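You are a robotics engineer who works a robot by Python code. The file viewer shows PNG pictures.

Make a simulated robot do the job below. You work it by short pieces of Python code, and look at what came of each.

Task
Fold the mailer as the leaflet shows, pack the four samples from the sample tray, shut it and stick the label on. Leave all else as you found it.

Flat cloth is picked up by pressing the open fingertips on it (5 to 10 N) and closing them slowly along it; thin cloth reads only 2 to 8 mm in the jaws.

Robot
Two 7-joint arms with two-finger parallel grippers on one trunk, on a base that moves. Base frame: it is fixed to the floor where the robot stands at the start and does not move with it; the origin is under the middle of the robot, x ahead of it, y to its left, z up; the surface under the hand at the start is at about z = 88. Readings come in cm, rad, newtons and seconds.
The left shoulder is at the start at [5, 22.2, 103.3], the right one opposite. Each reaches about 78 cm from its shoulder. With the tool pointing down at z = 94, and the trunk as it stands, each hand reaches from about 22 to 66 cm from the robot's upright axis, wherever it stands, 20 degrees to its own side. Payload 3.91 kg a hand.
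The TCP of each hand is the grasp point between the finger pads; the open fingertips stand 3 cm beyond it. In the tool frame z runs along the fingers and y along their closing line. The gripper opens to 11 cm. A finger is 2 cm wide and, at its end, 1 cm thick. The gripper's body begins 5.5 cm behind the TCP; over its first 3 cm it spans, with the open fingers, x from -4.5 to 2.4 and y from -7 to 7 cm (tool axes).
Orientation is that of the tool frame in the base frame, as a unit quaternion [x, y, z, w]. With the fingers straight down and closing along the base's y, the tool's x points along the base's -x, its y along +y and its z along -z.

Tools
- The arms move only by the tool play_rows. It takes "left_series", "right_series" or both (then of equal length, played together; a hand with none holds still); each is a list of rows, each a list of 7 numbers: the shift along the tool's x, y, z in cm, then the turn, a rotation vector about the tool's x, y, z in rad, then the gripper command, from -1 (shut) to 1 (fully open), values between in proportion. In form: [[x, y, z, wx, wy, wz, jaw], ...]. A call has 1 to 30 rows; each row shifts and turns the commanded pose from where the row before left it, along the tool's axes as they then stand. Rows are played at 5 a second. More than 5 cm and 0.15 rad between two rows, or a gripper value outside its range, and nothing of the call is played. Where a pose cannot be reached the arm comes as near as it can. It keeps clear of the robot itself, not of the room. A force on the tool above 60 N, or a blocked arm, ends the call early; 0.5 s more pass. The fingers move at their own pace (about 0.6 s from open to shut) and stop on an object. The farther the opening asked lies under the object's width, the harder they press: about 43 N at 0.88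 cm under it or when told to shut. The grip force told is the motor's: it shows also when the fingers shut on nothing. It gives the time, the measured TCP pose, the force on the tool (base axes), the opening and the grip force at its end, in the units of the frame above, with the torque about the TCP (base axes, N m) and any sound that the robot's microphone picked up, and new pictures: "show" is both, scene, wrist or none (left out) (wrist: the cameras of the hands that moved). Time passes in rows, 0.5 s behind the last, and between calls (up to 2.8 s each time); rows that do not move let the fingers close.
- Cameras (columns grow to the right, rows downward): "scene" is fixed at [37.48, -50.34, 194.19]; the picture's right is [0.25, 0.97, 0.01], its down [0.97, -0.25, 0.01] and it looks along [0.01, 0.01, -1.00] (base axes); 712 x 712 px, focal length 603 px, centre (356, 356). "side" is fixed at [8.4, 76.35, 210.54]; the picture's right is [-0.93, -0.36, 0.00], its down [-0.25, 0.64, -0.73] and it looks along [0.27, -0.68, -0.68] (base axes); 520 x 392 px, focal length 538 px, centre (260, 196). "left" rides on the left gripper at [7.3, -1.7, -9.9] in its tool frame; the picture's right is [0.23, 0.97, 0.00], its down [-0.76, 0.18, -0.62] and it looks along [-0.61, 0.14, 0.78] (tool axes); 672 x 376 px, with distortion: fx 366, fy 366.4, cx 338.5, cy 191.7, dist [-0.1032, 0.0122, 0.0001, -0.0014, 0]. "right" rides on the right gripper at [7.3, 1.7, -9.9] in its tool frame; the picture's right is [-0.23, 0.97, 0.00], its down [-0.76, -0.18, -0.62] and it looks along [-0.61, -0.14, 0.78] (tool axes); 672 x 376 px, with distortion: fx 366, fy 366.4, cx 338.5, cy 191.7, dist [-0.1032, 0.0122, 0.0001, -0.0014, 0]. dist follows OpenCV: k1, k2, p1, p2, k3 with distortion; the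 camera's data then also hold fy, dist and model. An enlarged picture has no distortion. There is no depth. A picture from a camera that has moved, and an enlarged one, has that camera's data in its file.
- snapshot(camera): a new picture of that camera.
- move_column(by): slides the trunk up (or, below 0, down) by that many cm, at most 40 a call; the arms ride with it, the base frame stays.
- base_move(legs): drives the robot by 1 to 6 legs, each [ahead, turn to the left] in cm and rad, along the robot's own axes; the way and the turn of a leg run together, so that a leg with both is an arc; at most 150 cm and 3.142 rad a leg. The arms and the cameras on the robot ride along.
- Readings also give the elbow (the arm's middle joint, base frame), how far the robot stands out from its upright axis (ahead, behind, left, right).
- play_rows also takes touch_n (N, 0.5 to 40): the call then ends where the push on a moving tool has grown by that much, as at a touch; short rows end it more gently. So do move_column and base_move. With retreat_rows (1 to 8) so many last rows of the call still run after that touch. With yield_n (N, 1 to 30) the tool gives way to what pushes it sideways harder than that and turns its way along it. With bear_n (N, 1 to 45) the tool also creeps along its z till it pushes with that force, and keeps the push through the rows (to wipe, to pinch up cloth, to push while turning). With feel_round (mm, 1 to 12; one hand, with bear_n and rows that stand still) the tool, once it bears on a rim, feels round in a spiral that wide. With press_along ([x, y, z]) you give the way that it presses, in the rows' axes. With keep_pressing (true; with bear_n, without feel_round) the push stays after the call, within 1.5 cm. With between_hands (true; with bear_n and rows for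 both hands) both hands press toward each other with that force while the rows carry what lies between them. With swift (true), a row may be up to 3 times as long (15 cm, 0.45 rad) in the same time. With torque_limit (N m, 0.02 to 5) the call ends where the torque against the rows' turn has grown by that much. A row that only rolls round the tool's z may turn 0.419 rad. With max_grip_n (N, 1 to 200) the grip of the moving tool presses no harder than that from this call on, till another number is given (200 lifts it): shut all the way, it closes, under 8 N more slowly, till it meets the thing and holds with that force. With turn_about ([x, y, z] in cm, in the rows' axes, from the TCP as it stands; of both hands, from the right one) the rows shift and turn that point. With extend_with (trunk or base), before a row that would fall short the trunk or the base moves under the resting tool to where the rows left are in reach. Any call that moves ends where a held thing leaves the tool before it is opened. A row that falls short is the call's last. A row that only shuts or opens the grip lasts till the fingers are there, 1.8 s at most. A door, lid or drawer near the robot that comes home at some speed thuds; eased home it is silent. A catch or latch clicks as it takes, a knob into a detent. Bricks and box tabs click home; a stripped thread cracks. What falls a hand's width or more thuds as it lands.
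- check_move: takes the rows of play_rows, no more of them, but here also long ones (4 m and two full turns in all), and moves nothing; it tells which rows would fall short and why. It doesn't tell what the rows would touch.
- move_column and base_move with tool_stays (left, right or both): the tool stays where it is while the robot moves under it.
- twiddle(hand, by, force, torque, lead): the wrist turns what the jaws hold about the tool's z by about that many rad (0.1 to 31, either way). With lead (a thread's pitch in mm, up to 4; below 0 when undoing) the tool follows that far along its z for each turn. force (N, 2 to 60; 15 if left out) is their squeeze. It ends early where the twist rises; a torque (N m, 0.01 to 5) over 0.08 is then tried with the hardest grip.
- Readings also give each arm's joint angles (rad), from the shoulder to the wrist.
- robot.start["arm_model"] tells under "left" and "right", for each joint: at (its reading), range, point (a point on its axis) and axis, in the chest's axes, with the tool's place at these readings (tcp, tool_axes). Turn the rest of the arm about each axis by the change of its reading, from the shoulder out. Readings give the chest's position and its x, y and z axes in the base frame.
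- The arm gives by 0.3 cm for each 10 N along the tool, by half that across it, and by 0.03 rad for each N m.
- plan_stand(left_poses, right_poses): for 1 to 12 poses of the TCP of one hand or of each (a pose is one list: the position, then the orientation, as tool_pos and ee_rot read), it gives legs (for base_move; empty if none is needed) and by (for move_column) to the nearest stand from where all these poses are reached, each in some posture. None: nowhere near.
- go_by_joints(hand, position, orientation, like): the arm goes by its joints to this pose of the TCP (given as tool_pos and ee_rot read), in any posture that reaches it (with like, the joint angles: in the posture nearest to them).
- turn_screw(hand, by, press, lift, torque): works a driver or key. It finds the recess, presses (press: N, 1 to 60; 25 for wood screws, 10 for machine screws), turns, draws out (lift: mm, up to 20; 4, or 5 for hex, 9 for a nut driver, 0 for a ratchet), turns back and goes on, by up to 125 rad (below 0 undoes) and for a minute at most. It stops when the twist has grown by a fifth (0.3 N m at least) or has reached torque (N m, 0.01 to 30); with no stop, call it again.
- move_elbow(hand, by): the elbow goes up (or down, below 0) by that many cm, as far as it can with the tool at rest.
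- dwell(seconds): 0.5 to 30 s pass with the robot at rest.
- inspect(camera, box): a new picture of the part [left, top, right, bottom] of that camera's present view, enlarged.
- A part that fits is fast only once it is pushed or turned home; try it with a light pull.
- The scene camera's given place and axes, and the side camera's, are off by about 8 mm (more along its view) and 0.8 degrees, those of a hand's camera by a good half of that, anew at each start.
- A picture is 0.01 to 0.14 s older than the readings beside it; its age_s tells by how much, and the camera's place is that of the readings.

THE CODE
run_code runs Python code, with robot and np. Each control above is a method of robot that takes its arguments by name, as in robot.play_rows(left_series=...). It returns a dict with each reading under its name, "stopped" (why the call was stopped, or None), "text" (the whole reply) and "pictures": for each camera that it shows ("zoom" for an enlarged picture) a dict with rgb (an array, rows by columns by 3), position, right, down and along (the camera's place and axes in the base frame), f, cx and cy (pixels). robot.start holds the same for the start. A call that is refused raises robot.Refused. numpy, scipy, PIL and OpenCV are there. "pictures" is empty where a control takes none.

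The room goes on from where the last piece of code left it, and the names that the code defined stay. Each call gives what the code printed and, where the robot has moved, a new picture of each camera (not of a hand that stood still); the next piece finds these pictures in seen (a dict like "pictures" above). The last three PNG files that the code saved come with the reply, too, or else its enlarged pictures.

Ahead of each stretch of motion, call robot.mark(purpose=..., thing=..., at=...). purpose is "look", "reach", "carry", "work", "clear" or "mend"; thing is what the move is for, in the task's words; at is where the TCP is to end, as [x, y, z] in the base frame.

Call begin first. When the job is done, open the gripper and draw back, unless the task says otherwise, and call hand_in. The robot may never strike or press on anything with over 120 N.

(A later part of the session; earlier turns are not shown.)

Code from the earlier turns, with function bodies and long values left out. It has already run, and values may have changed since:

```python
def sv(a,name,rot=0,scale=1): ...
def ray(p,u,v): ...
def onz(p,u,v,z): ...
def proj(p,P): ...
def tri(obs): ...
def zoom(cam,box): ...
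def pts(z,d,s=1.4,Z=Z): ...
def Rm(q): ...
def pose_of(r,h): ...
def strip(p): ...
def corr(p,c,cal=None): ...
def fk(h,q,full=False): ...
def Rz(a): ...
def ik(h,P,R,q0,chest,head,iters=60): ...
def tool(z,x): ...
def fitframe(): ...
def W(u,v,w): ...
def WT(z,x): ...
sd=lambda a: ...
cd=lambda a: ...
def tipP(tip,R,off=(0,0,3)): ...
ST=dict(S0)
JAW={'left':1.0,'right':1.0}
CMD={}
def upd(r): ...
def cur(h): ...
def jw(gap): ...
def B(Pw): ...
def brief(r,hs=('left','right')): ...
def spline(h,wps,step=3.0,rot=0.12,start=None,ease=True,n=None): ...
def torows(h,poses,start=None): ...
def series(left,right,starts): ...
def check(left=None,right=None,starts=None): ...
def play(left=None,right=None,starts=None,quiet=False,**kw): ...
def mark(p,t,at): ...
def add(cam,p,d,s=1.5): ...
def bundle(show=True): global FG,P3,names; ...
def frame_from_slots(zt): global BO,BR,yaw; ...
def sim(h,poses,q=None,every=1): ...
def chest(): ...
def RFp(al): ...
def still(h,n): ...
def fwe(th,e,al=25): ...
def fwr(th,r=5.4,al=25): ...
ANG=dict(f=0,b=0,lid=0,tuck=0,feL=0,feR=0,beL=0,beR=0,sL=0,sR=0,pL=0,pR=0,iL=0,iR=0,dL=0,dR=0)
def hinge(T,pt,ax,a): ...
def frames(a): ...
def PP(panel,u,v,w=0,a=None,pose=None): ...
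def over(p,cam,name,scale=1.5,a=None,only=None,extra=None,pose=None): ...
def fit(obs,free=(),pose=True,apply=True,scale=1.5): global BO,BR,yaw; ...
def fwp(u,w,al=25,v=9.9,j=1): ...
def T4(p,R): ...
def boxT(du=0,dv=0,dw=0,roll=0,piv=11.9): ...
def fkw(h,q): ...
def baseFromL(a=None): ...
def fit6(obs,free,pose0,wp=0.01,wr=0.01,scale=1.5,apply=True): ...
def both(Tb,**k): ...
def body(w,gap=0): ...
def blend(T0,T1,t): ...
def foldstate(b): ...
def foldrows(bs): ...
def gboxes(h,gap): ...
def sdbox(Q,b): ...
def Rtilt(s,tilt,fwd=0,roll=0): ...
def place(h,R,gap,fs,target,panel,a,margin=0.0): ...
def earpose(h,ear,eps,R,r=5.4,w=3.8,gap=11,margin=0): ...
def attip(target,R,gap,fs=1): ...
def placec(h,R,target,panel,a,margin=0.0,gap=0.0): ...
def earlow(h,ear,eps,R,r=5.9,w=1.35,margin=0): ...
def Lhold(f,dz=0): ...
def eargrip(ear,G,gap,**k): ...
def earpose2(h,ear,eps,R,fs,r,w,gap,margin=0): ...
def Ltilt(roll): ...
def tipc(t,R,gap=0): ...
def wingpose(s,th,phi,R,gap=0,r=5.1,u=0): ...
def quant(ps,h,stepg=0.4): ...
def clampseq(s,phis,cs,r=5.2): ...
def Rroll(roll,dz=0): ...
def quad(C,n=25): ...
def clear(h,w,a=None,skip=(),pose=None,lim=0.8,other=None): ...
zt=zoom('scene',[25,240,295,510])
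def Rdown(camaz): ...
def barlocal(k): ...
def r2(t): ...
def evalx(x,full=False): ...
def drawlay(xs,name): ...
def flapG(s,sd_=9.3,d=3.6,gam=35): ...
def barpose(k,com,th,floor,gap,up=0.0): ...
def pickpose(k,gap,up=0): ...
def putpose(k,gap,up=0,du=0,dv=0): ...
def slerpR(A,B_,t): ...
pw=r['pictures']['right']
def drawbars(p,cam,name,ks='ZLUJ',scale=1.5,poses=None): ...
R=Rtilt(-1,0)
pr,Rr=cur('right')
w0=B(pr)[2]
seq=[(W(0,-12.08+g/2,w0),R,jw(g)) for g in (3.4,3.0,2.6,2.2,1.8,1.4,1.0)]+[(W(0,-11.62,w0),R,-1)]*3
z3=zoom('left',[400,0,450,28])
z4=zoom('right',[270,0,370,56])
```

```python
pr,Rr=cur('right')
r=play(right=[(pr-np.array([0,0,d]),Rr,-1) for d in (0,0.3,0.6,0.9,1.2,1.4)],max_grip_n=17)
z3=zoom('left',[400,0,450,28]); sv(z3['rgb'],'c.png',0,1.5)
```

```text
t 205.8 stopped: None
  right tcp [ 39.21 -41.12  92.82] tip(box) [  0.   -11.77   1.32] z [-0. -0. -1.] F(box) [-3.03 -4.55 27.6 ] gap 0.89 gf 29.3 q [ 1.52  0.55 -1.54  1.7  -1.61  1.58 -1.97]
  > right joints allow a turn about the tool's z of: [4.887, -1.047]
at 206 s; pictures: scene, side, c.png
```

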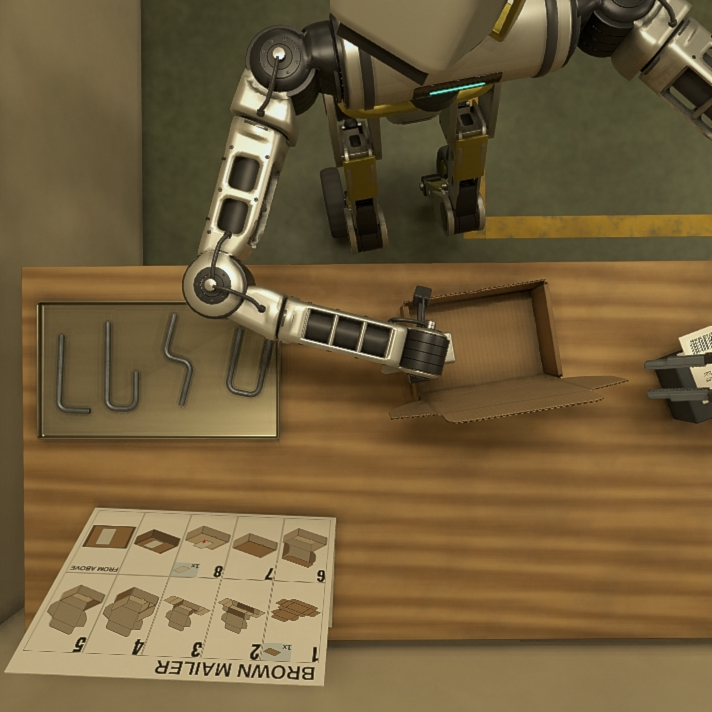

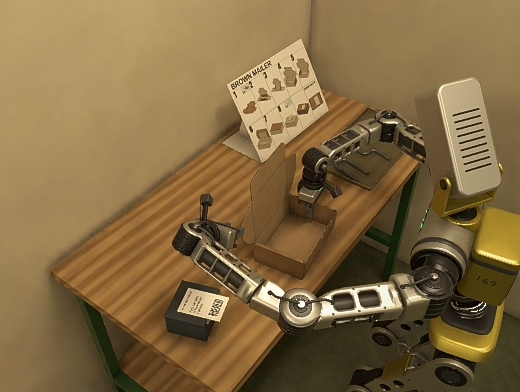

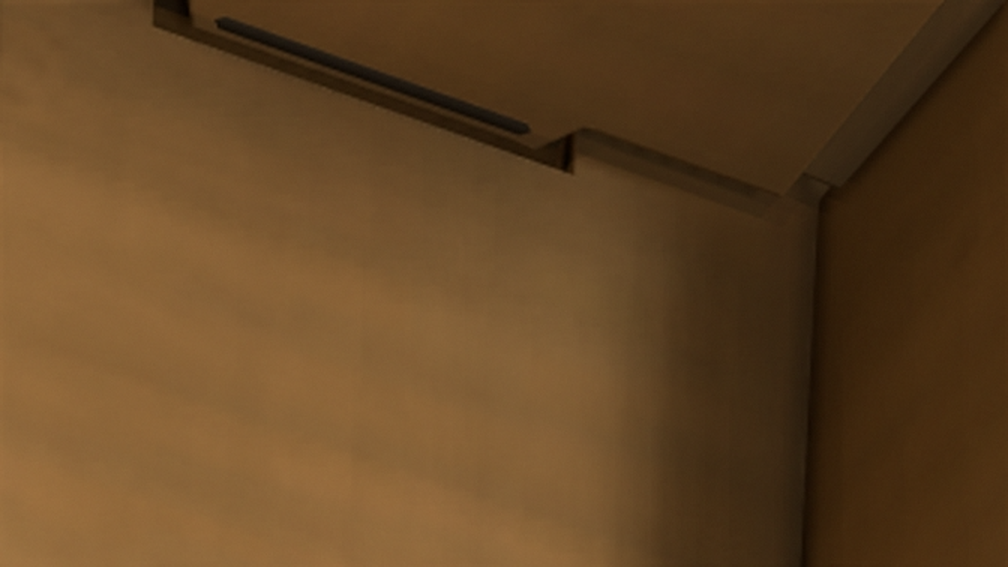

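```python
pc,Rc=CMD['right']
r=play(right=[(pc-np.array([0,0,d]),Rc,jw(0.57)) for d in (0,0,0.2,0.4,0.6)],starts={'right':CMD['right']},max_grip_n=200)
z3=zoom('left',[400,0,450,28]); sv(z3['rgb'],'c.png',0,1.5)
```

```text
t 208.5 stopped: None
  right tcp [ 39.34 -41.06  91.98] tip(box) [  0.16 -11.69   0.48] z [ 0.01  0.   -1.  ] F(box) [-0.51 -2.67 22.4 ] gap 0.91 gf 18.1 q [ 1.5   0.56 -1.55  1.7  -1.63  1.56 -1.97]
  > right joints allow a turn about the tool's z of: [4.887, -1.047]
at 209 s; pictures: scene, right, side, c.png
```

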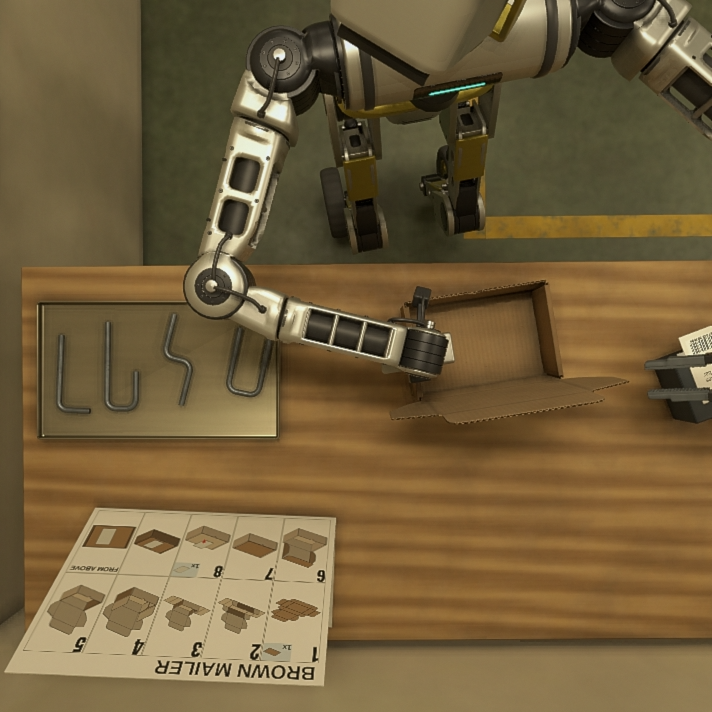

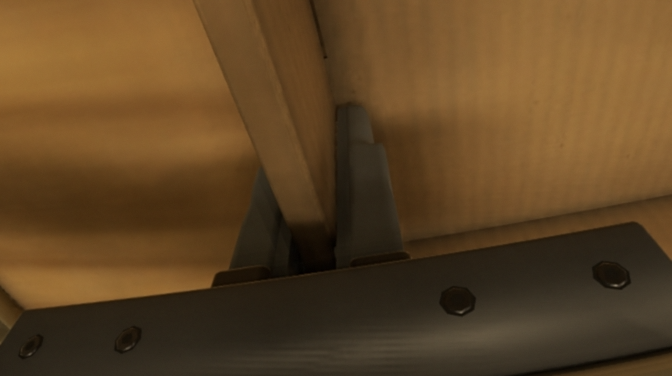

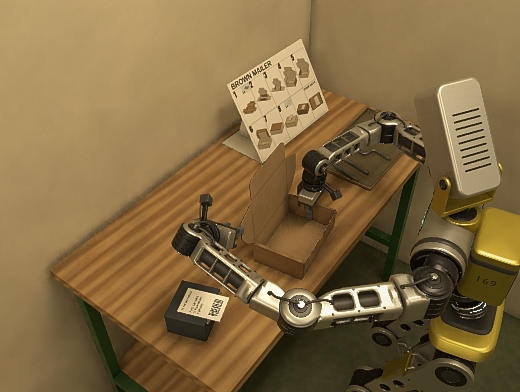

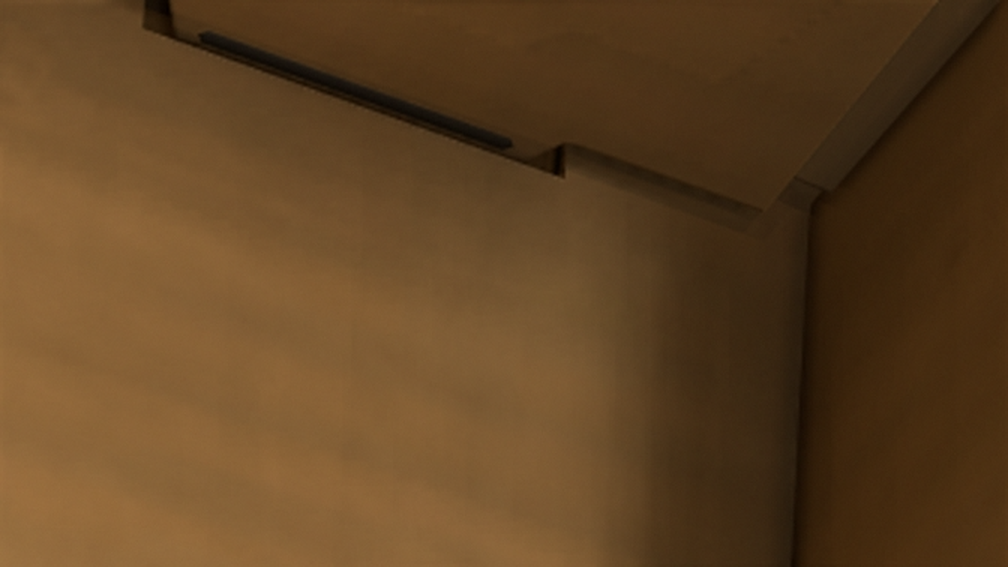

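```python
pc,Rc=CMD['right']
r=play(right=[(pc-np.array([0,0,d]),Rc,jw(0.22)) for d in (0,0,0.35,0.7,1.0,1.25,1.45)],starts={'right':CMD['right']})
z3=zoom('left',[400,0,450,28]); sv(z3['rgb'],'c.png',0,1.5)
```

```text
t 210.5 stopped: None
  right tcp [ 39.27 -41.09  91.21] tip(box) [  0.12 -11.72  -0.29] z [ 0.02  0.   -1.  ] F(box) [-1.21 -2.75 37.6 ] gap 0.95 gf 28.2 q [ 1.49  0.56 -1.56  1.71 -1.66  1.54 -1.96]
  > right joints allow a turn about the tool's z of: [5.061, -1.047]
  > heard: click, click, click, click
at 211 s; pictures: scene, right, side, c.png
```

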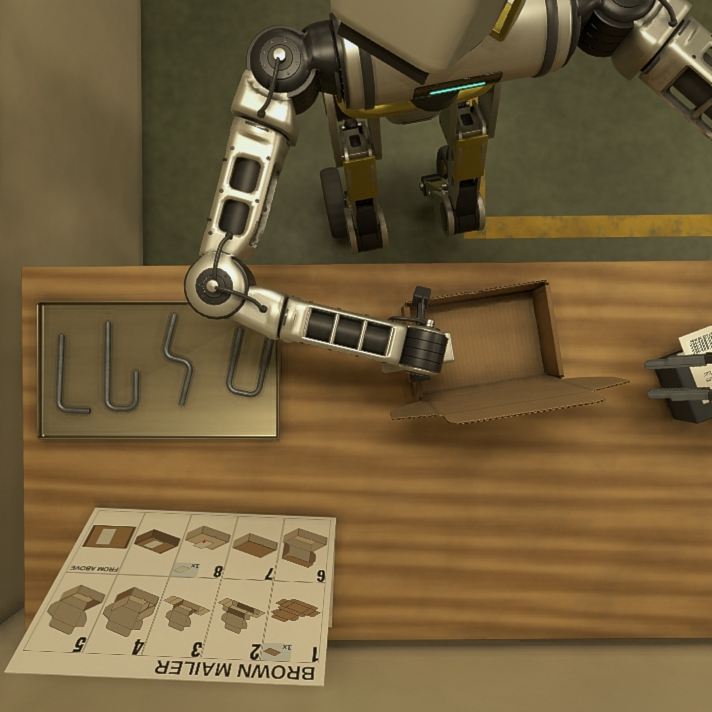

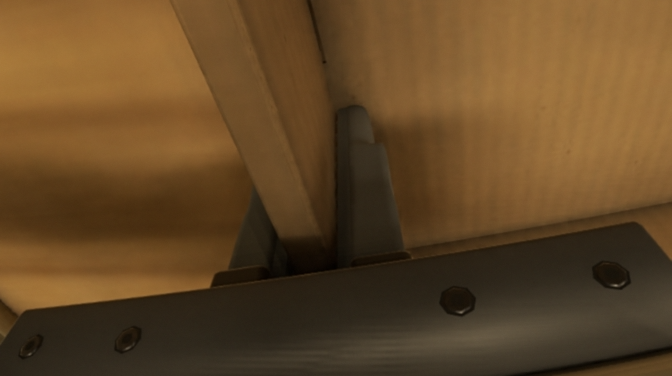

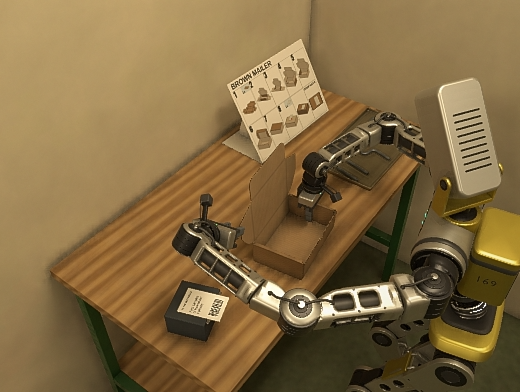

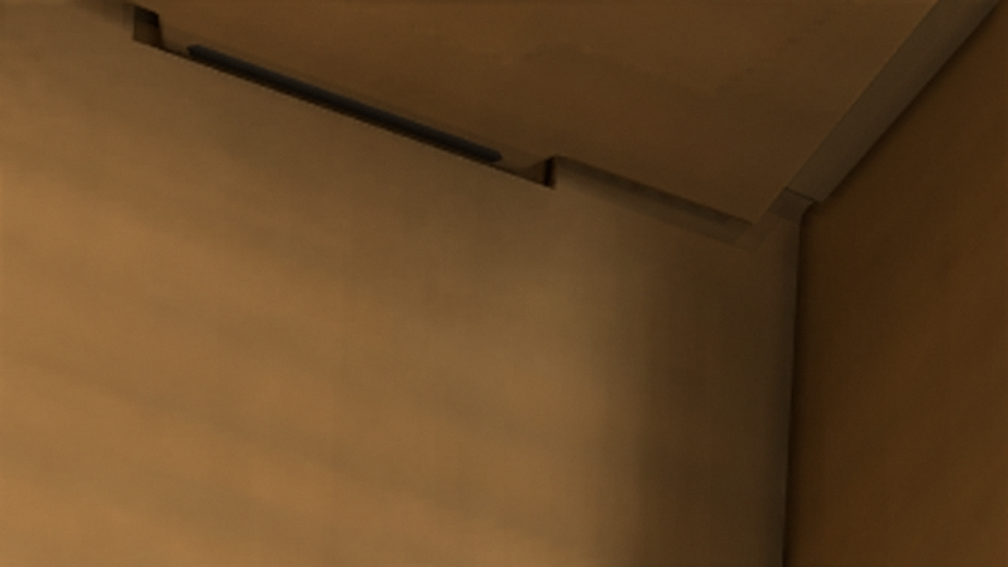

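```python
pc,Rc=CMD['right']; up=np.array([0,0,1.])
seq=[(pc+up*0.8,Rc,jw(0.22)),(pc+up*1.7,Rc,jw(0.22)),(pc+up*1.75,Rc,jw(2.2)),(pc+up*1.9,Rc,jw(2.2)),(pc+up*2.2,Rc,jw(2.2)),(pc+up*4,Rc,jw(2.2)),(pc+up*7,Rc,jw(2.2)),(pc+up*9.5,Rc,jw(2.2)),(pc+up*10.5,Rc,jw(2.2))]
r=play(right=seq,starts={'right':CMD['right']})
z3=zoom('left',[400,0,450,28]); sv(z3['rgb'],'c.png',0,1.5)
z2=zoom('scene',[480,270,600,390]); sv(z2['rgb'],'b.png',0,1.5)
```

```text
t 213.1 stopped: None
  right tcp [ 39.09 -41.24  99.83] tip(box) [ -0.1  -11.89   8.33] z [-0.  0. -1.] F(box) [-0.09 -0.11  0.4 ] gap 2.2 gf 0.1 q [ 1.63  0.55 -1.46  1.69 -1.5   1.71 -1.97]
  > right joints allow a turn about the tool's z of: [4.887, -1.047]
at 213 s; pictures: scene, right, side, c.png, b.png
```

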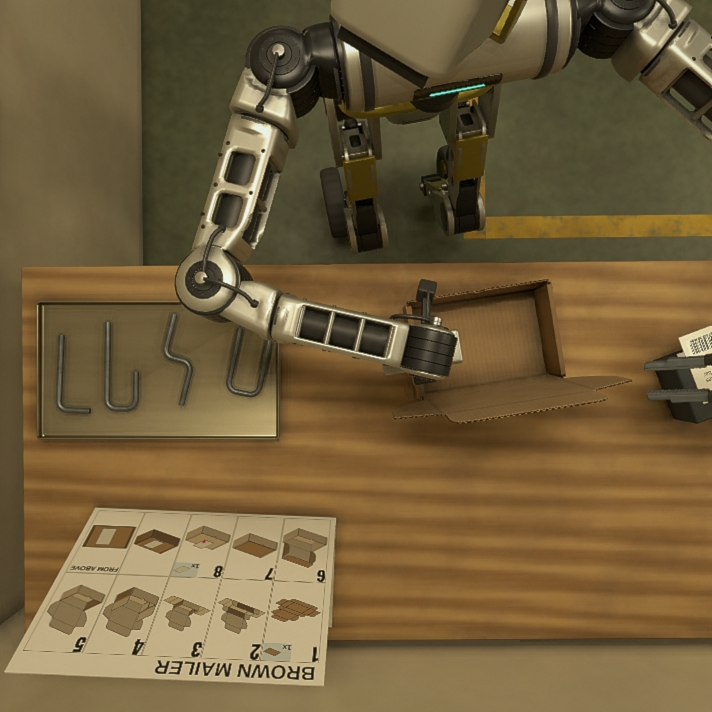

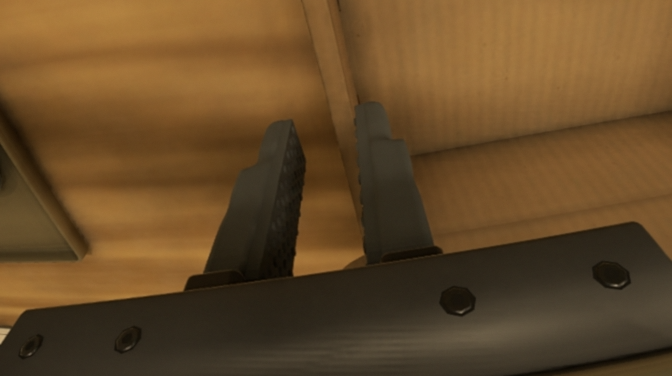

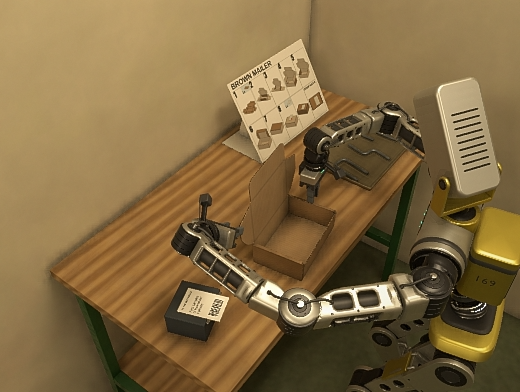

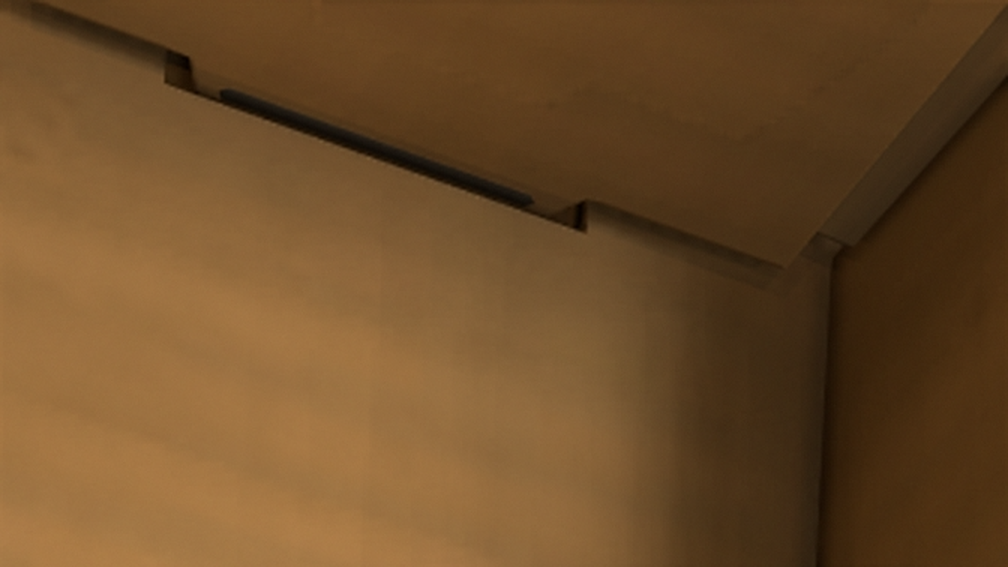

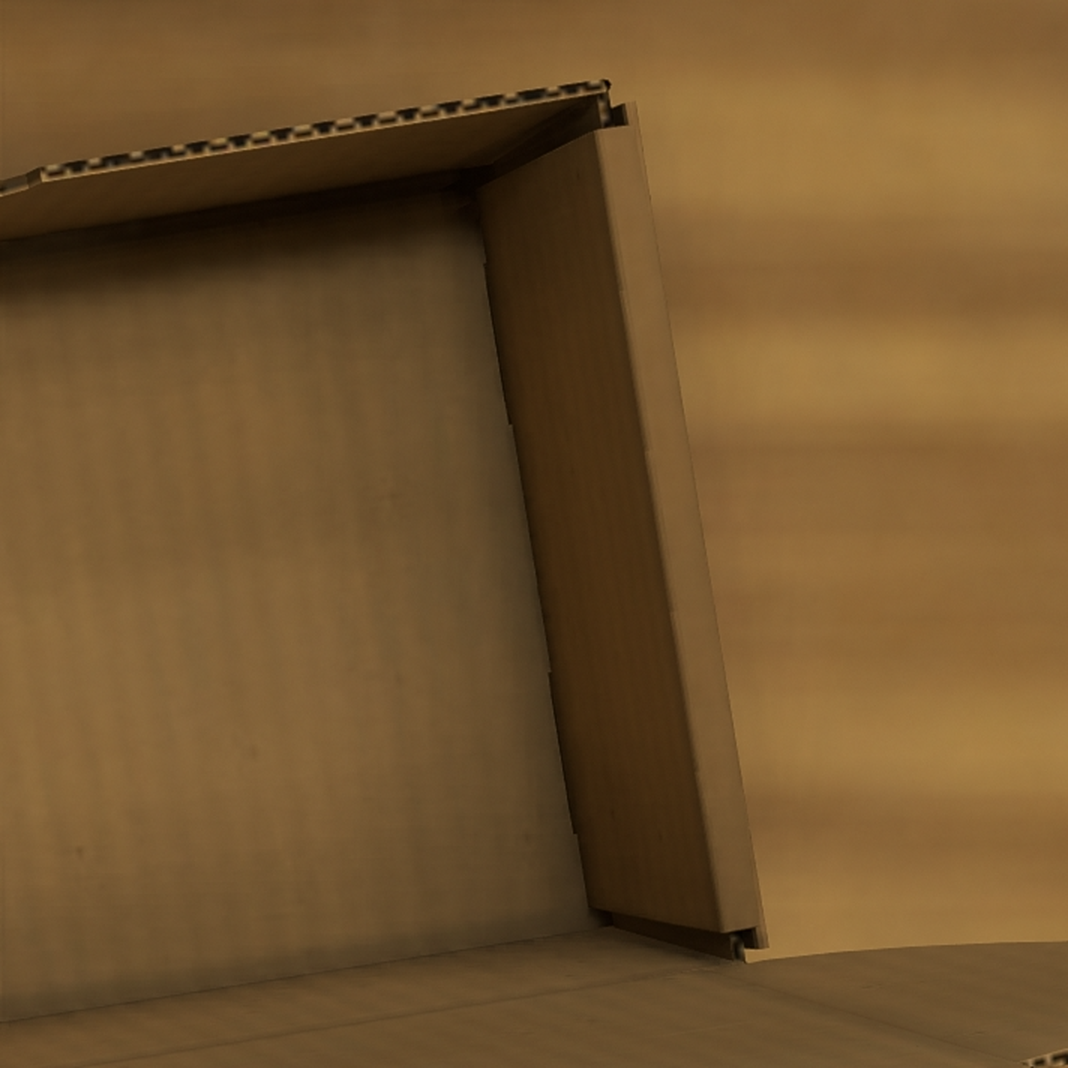

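```python
ANG.update(pR=90,iR=90)
zb=zoom('scene',[380,240,640,440]); sv(zb['rgb'],'b.png',0,1.5)
mark('reach','left inner wall of the mailer, to press its tabs home',W(-1,11.0,10.4))
PR=spline('right',[(W(-0.6,-4,11.9),R,jw(0)),(W(-1,3,11.9),R,jw(0))],step=4)
r=play(right=PR)
z4=zoom('right',[380,0,672,200]); sv(z4['rgb'],'a.png',0,1.5)
```

```text
t 214.4 stopped: None
  right tcp [ 39.74 -26.41 100.39] tip(box) [-1.05  2.9   8.89] z [ 0.   -0.01 -1.  ] F(box) [-0.09 -0.11 -0.6 ] gap 0.0 gf 33.4 q [ 1.66  0.08 -1.47  1.37 -1.51  1.7  -1.81]
  > right joints allow a turn about the tool's z of: [4.887, -1.047]
at 214 s; pictures: scene, right, side, b.png, a.png
```

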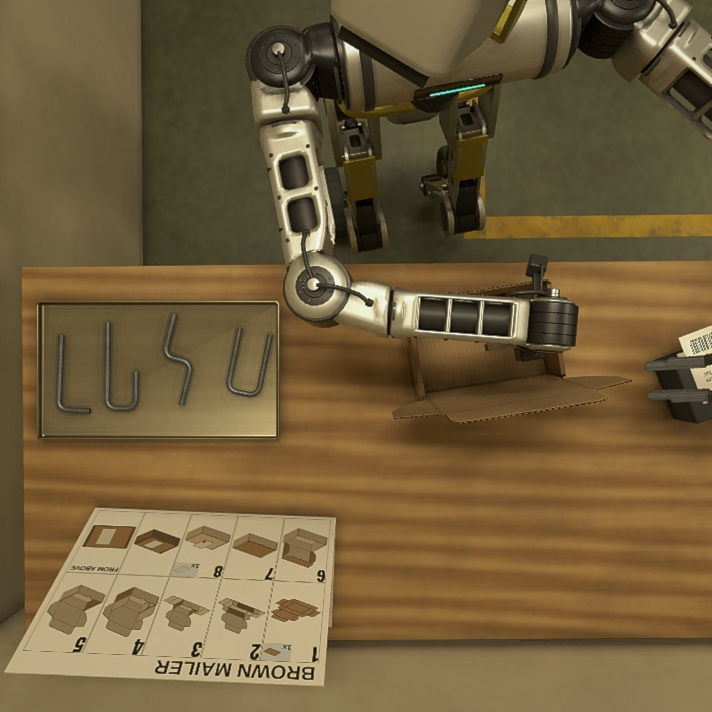

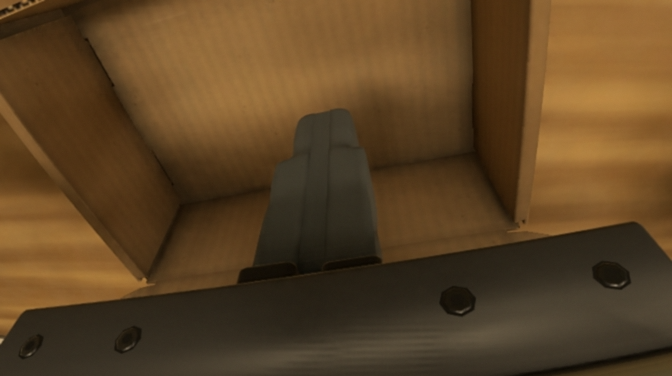

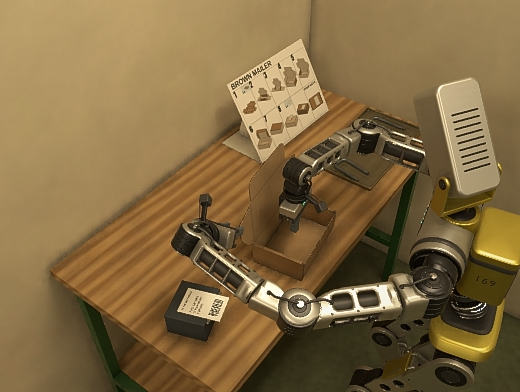

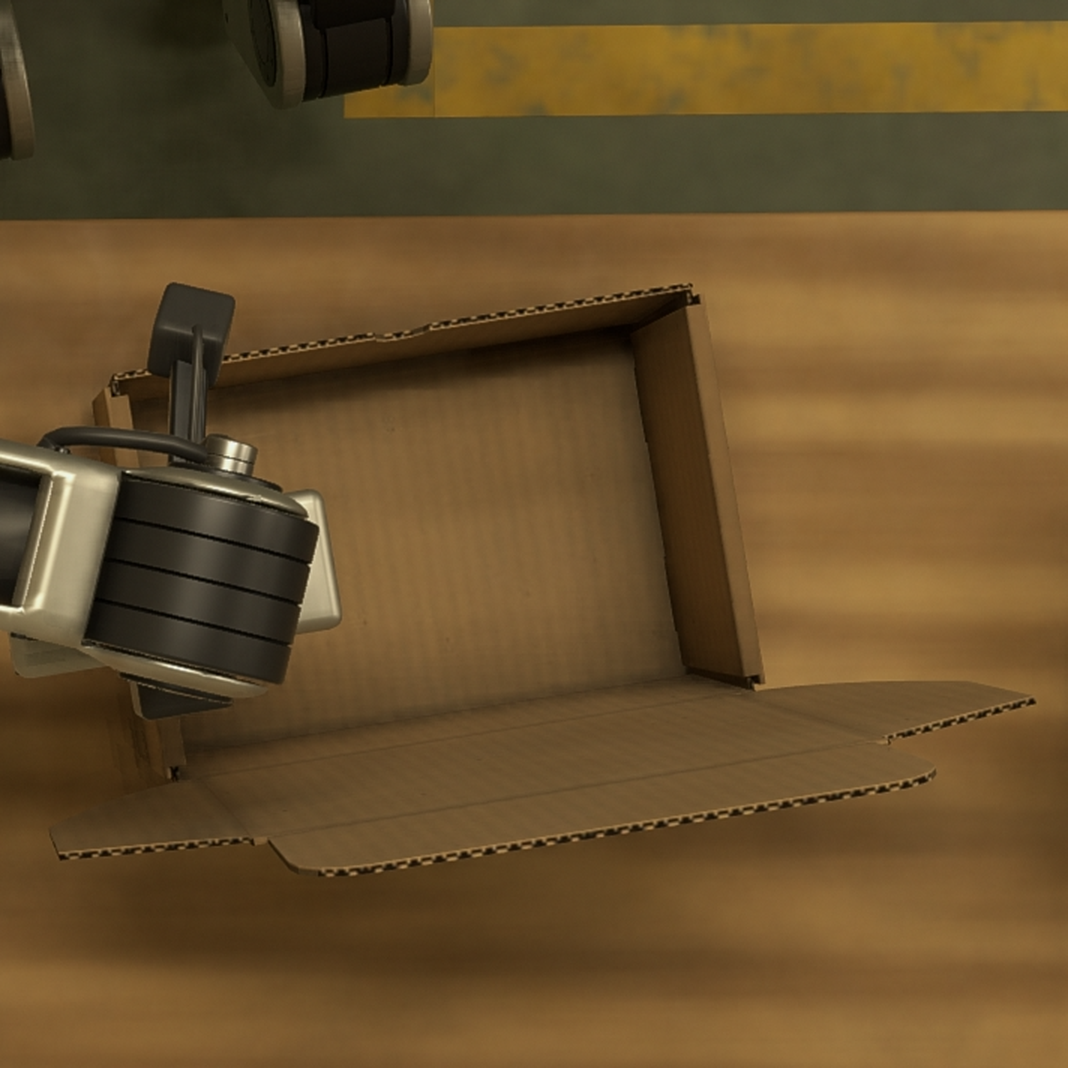

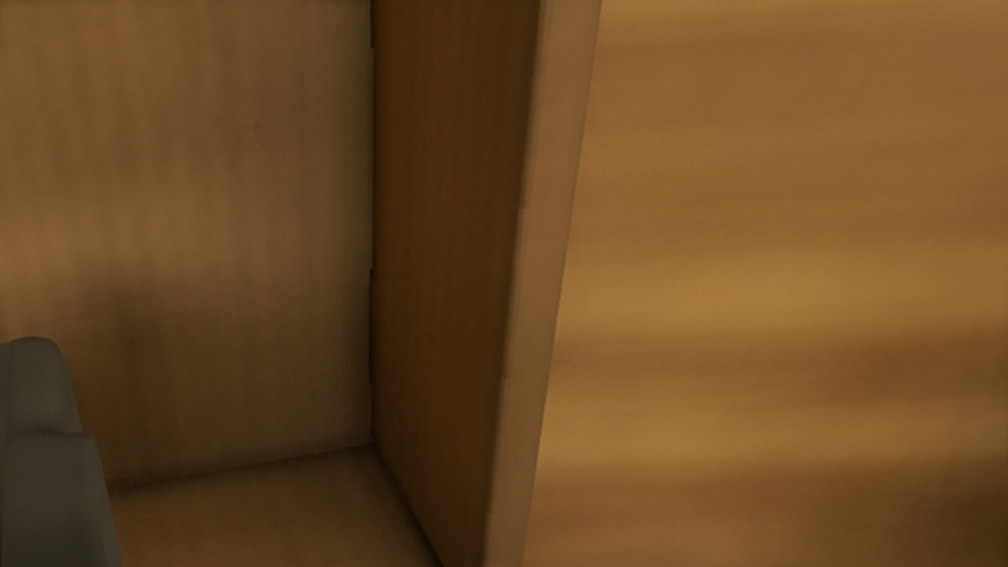

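```python
fit([('scene',zb,'f',-14.96,11.6,692,287),('scene',zb,'f',-14.96,-11.6,111,376),('scene',zb,'dL',27.02,17.08,1034,700),('scene',zb,'dR',27.02,-17.08,60,858),('scene',zb,'lid',29.97,10.5,885,742),('scene',zb,'lid',29.97,-10.5,258,841),('scene',zb,'b',15.03,11.6,759,683),('scene',zb,'b',15.03,-11.6,169,775)],free=('f','b','lid'))
za=zoom('right',[430,70,530,160]); sv(np.clip(za['rgb']*2.0,0,255),'a.png',0,1.5)
zc=zoom('right',[60,20,160,100]); sv(np.clip(zc['rgb']*1.8,0,255),'c.png',0,1.5)
c=corr(z4,'right')
for q in [(541,0),(601,0),(487,560),(526,560)]: print(q,B(onz(c,q[0]/1.5,q[1]/1.5,88.5+7.38)))
for q in [(371,45),(370,270),(370,383)]: print(q,B(onz(c,q[0]/1.5,q[1]/1.5,88.5)))
```

```text
shift [0.04 0.18 0.26] {'f': 85.3, 'b': 89.9, 'lid': -5.2} res [-0.02 -0.08  0.04  0.08 -0.01  0.03  0.   -0.1  -0.19  0.05  0.07  0.02 -0.13 -0.    0.26  0.  ]
(541, 0) [-4.38 11.18  7.38]
(601, 0) [-4.2  11.97  7.38]
(487, 560) [ 5.73 11.28  7.38]
(526, 560) [ 5.9  12.05  7.38]
(371, 45) [-2.57 11.01  0.  ]
(370, 270) [ 2.46 11.01  0.  ]
(370, 383) [ 5.64 11.03  0.  ]
at 214 s; pictures: a.png, c.png
```

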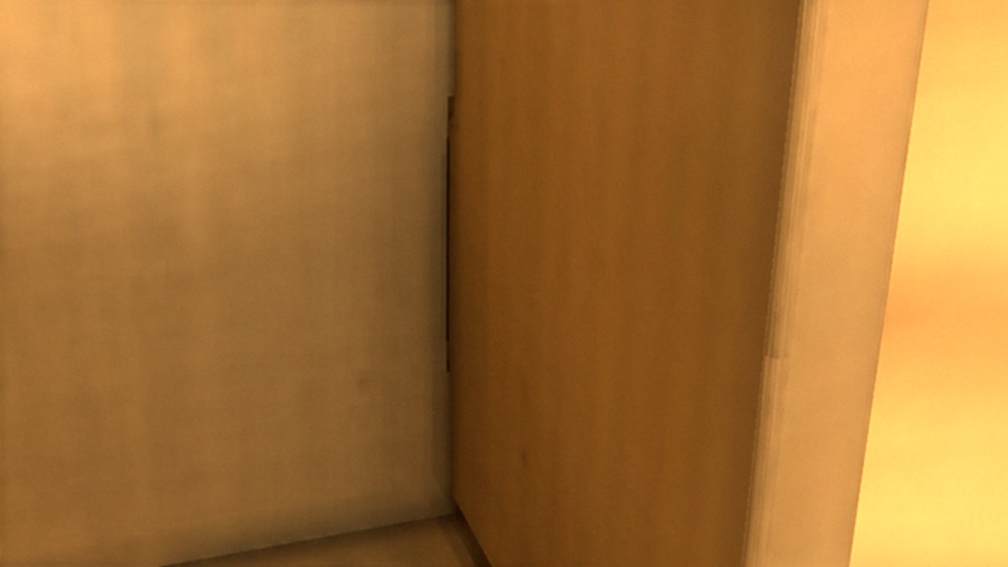

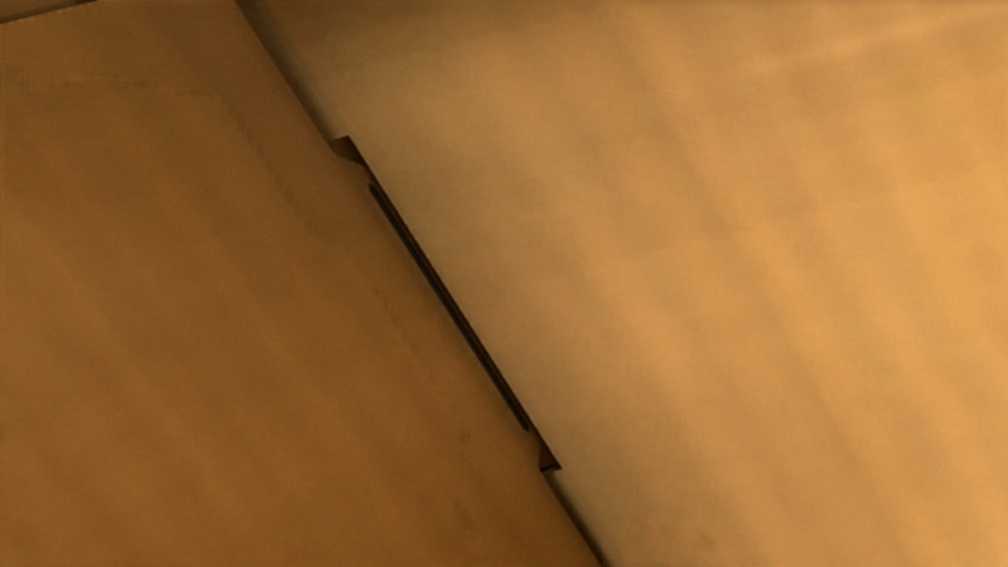

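```python
mark('work','left inner wall of the mailer, press tabs home',W(-0.5,10.9,10.0))
PR=spline('right',[(W(-0.7,9.5,11.6),R,jw(0)),(W(-0.5,10.9,10.9),R,jw(0))],step=3.5)
print([clear('right',w,lim=0.5,other=(*cur('left'),JAW['left'])) for w in PR[-2:]])
r=play(right=PR)
r=play(right=[(W(-0.5,10.9,10.9-0.3*i),R,jw(0)) for i in range(1,8)],touch_n=22)
za=zoom('right',[250,0,420,120]); sv(np.clip(za['rgb']*1.6,0,255),'a.png',0,1.5)
```

```text
[[], []]
t 215.7 stopped: None
  right tcp [ 41.39 -18.14  99.44] tip(box) [-0.28 11.14  7.94] z [-0.  0. -1.] F(box) [-0.38  0.76  0.  ] gap 0.0 gf 33.0 q [ 1.66 -0.21 -1.49  1.   -1.53  1.67 -1.89]
  > right joints allow a turn about the tool's z of: [4.887, -1.047]
t 217.9 stopped: stopped in row 7 (right hand): the force on the tool changed by as much as was asked; the commanded pose now lies on the row's line, as far along as the tool got
  right tcp [ 41.21 -18.46  98.55] tip(box) [-0.4  10.79  7.05] z [ 0.01  0.   -1.  ] F(box) [-0.72 -0.78  4.7 ] gap 0.0 gf 32.7 q [ 1.64 -0.2  -1.5   1.04 -1.54  1.65 -1.88]
  > right joints allow a turn about the tool's z of: [4.887, -1.047]
  > heard: click, click
  > stopped in row 7 (right hand): the force on the tool changed by as much as was asked; the commanded pose now lies on the row's line, as far along as the tool got
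at 218 s; pictures: scene, right, side, a.png
```

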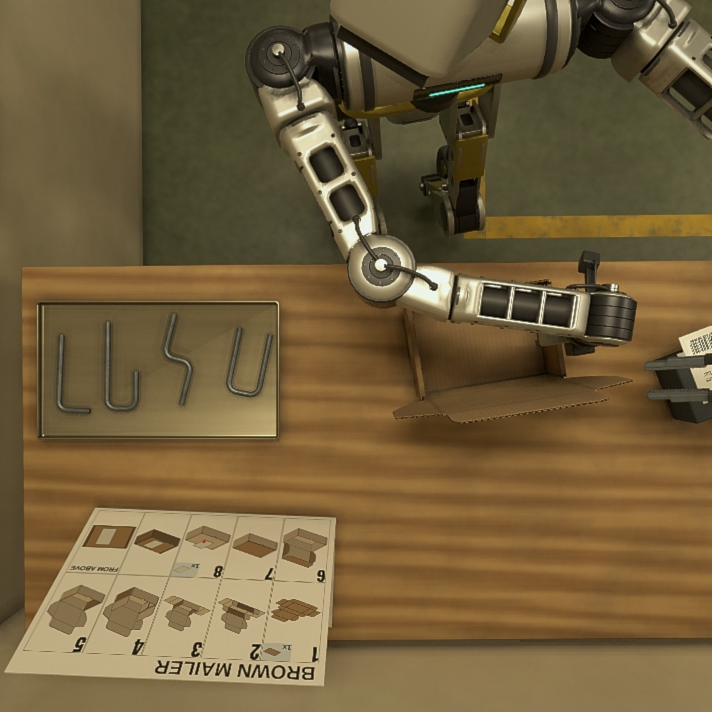

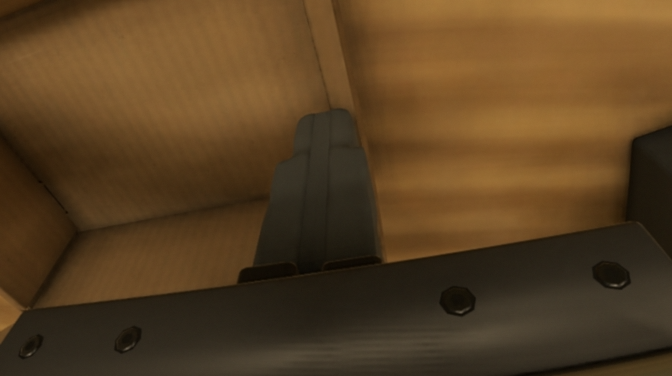

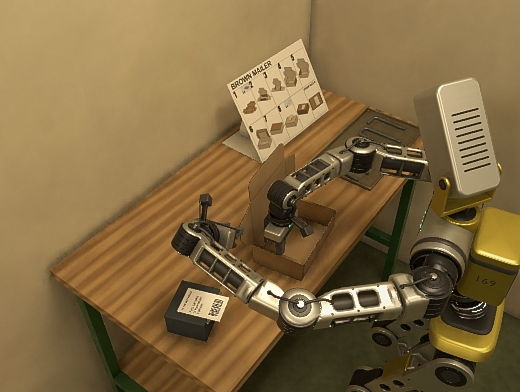

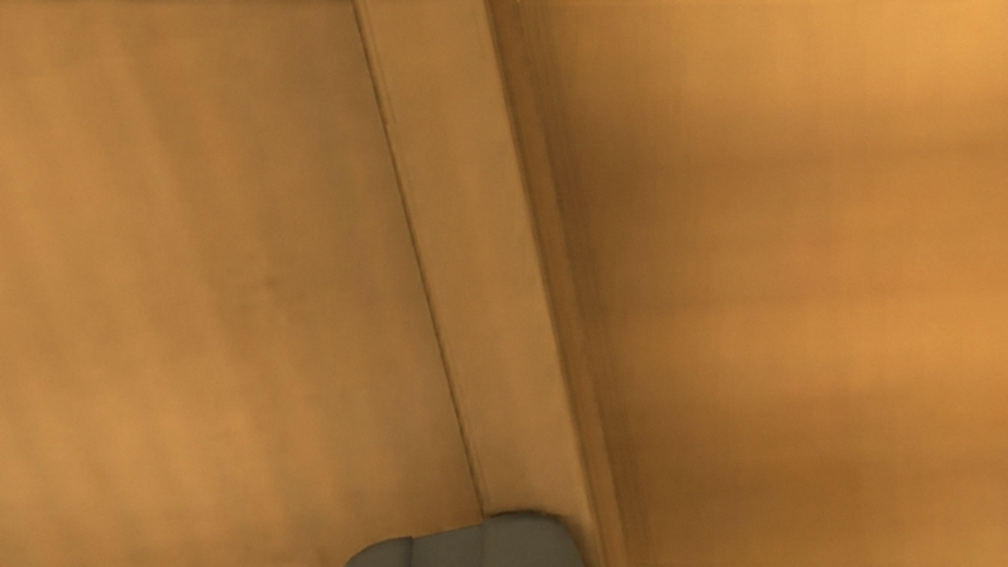

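```python
rr=robot.snapshot(camera='right'); print([k for k in rr.keys()][:8], rr.get('right_tool_pos'), ST['right_tool_pos'])
mark('work','right inner wall of the mailer, press tabs home',W(0,-10.9,10.0))
PR=spline('right',[(W(-0.4,10.3,11.2),R,jw(0)),(W(-0.3,0,11.8),R,jw(0)),(W(0,-9.7,11.5),R,jw(0)),(W(0,-10.9,10.9),R,jw(0))],step=4)
r=play(right=PR)
rr=robot.snapshot(camera='right'); print(rr.get('right_tool_pos'),np.array(rr['pictures']['right']['position']))
za=zoom('right',[150,0,420,150]); sv(np.clip(za['rgb']*1.6,0,255),'a.png',0,1.5)
```

```text
['stopped', 'text', 'taken', 'pictures'] None [41.21, -18.46, 98.55]
t 220.0 stopped: None
  right tcp [ 39.21 -40.02  99.09] tip(box) [ -0.18 -10.85   7.59] z [-0.  0. -1.] F(box) [ 0.02 -0.2  -0.1 ] gap 0.0 gf 33.6 q [ 1.61  0.52 -1.46  1.68 -1.51  1.7  -1.95]
  > right joints allow a turn about the tool's z of: [4.887, -1.047]
None [ 31.93 -37.49 109.12]
at 220 s; pictures: scene, right, side, a.png
```

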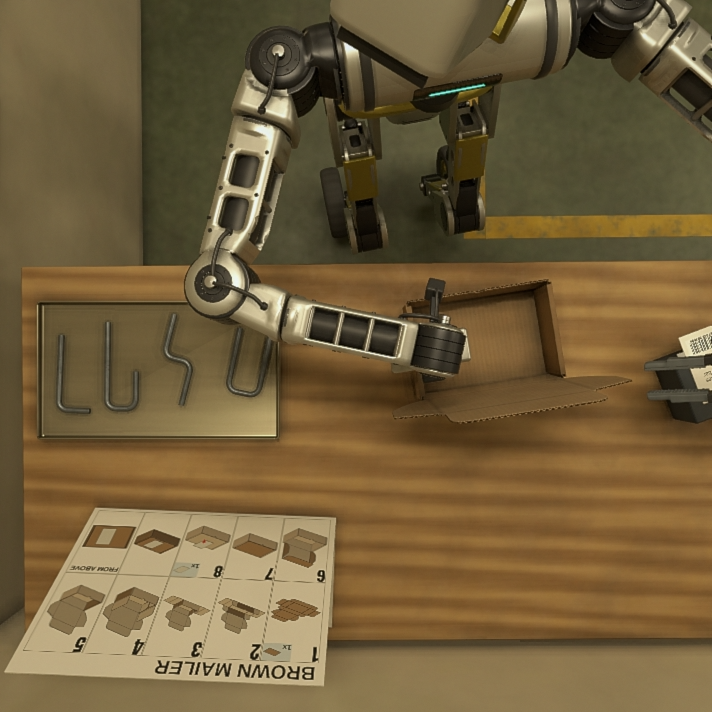

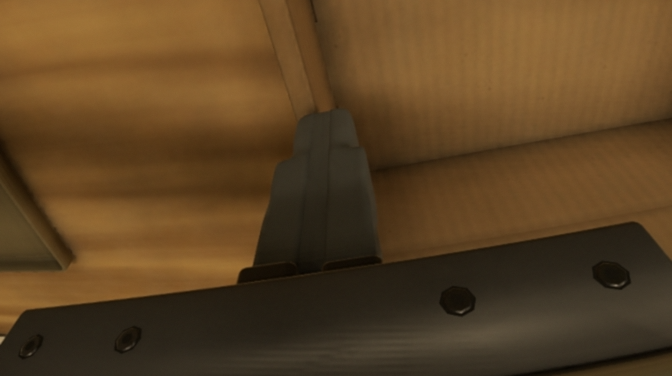

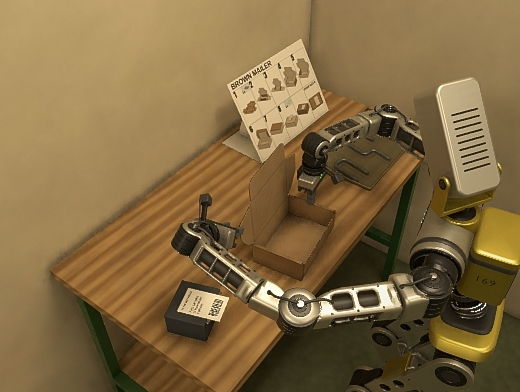

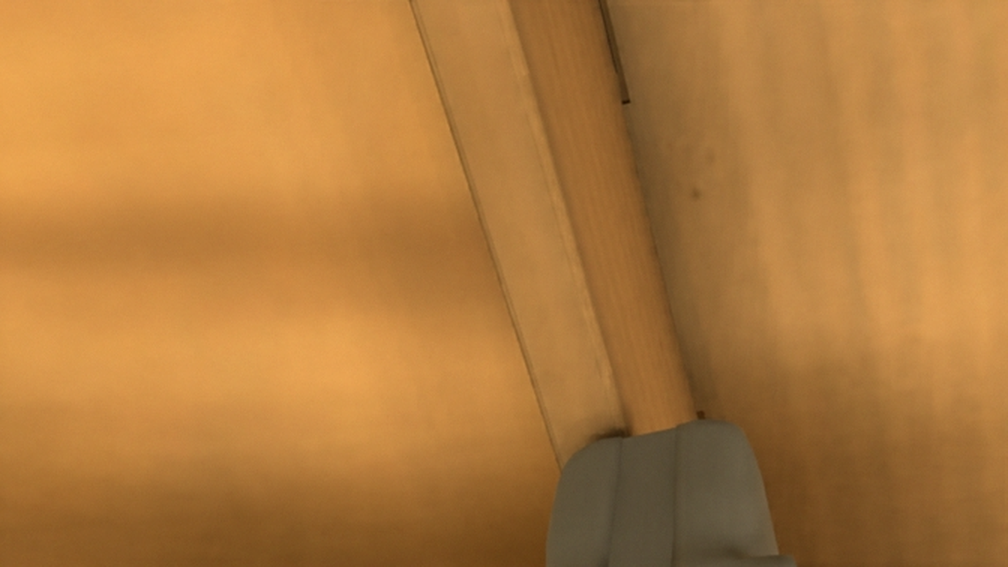

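```python
pr,Rr=cur('right')
r=play(right=[(W(-0.15,-11.0,B(pr)[2]-0.3*i),Rr,jw(0)) for i in range(1,8)],touch_n=22)
z3=zoom('left',[400,0,450,28]); sv(z3['rgb'],'c.png',0,1.5)
c=corr(pw,'right')
for k,q in (('Z0',(277,246)),('Z3',(758,17)),('J0',(471,393)),('Zm',(478,135))): print(k,onz(c,q[0]/1.5,q[1]/1.5,89.0),onz(c,q[0]/1.5,q[1]/1.5,88.8))
for k,q,s in (('Z0',(277,246),(394,196)),('Z3',(758,15),(412,436)),('J0',(471,393),(219,215))): print(k,tri([(c,q[0]/1.5,q[1]/1.5),(corr(zt,'scene'),*s)]))
```

```text
t 222.0 stopped: stopped in row 7 (right hand): the force on the tool changed by as much as was asked; the commanded pose now lies on the row's line, as far along as the tool got
  right tcp [ 39.41 -40.08  98.57] tip(box) [  0.02 -10.89   7.07] z [-0.  0. -1.] F(box) [ 0.31 -0.07  3.7 ] gap 0.0 gf 33.5 q [ 1.6   0.52 -1.46  1.67 -1.52  1.69 -1.95]
  > right joints allow a turn about the tool's z of: [4.887, -1.047]
  > stopped in row 7 (right hand): the force on the tool changed by as much as was asked; the commanded pose now lies on the row's line, as far along as the tool got
Z0 [ 21.52 -78.84  89.  ] [ 21.31 -78.92  88.8 ]
Z3 [ 37.49 -82.2   89.  ] [ 37.52 -82.32  88.8 ]
J0 [ 19.81 -90.61  89.  ] [ 19.58 -90.86  88.8 ]
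Zm [ 29.69 -80.21  89.  ] [ 29.6 -80.3  88.8]
Z0 (array([ 22.32, -78.65,  89.79]), [0.1, 0.1])
Z3 (array([ 37.66, -81.97,  89.15]), [0.19, 0.19])
J0 (array([ 20.39, -90.21,  89.45]), [0.15, 0.15])
at 222 s; pictures: scene, right, side, c.png
```

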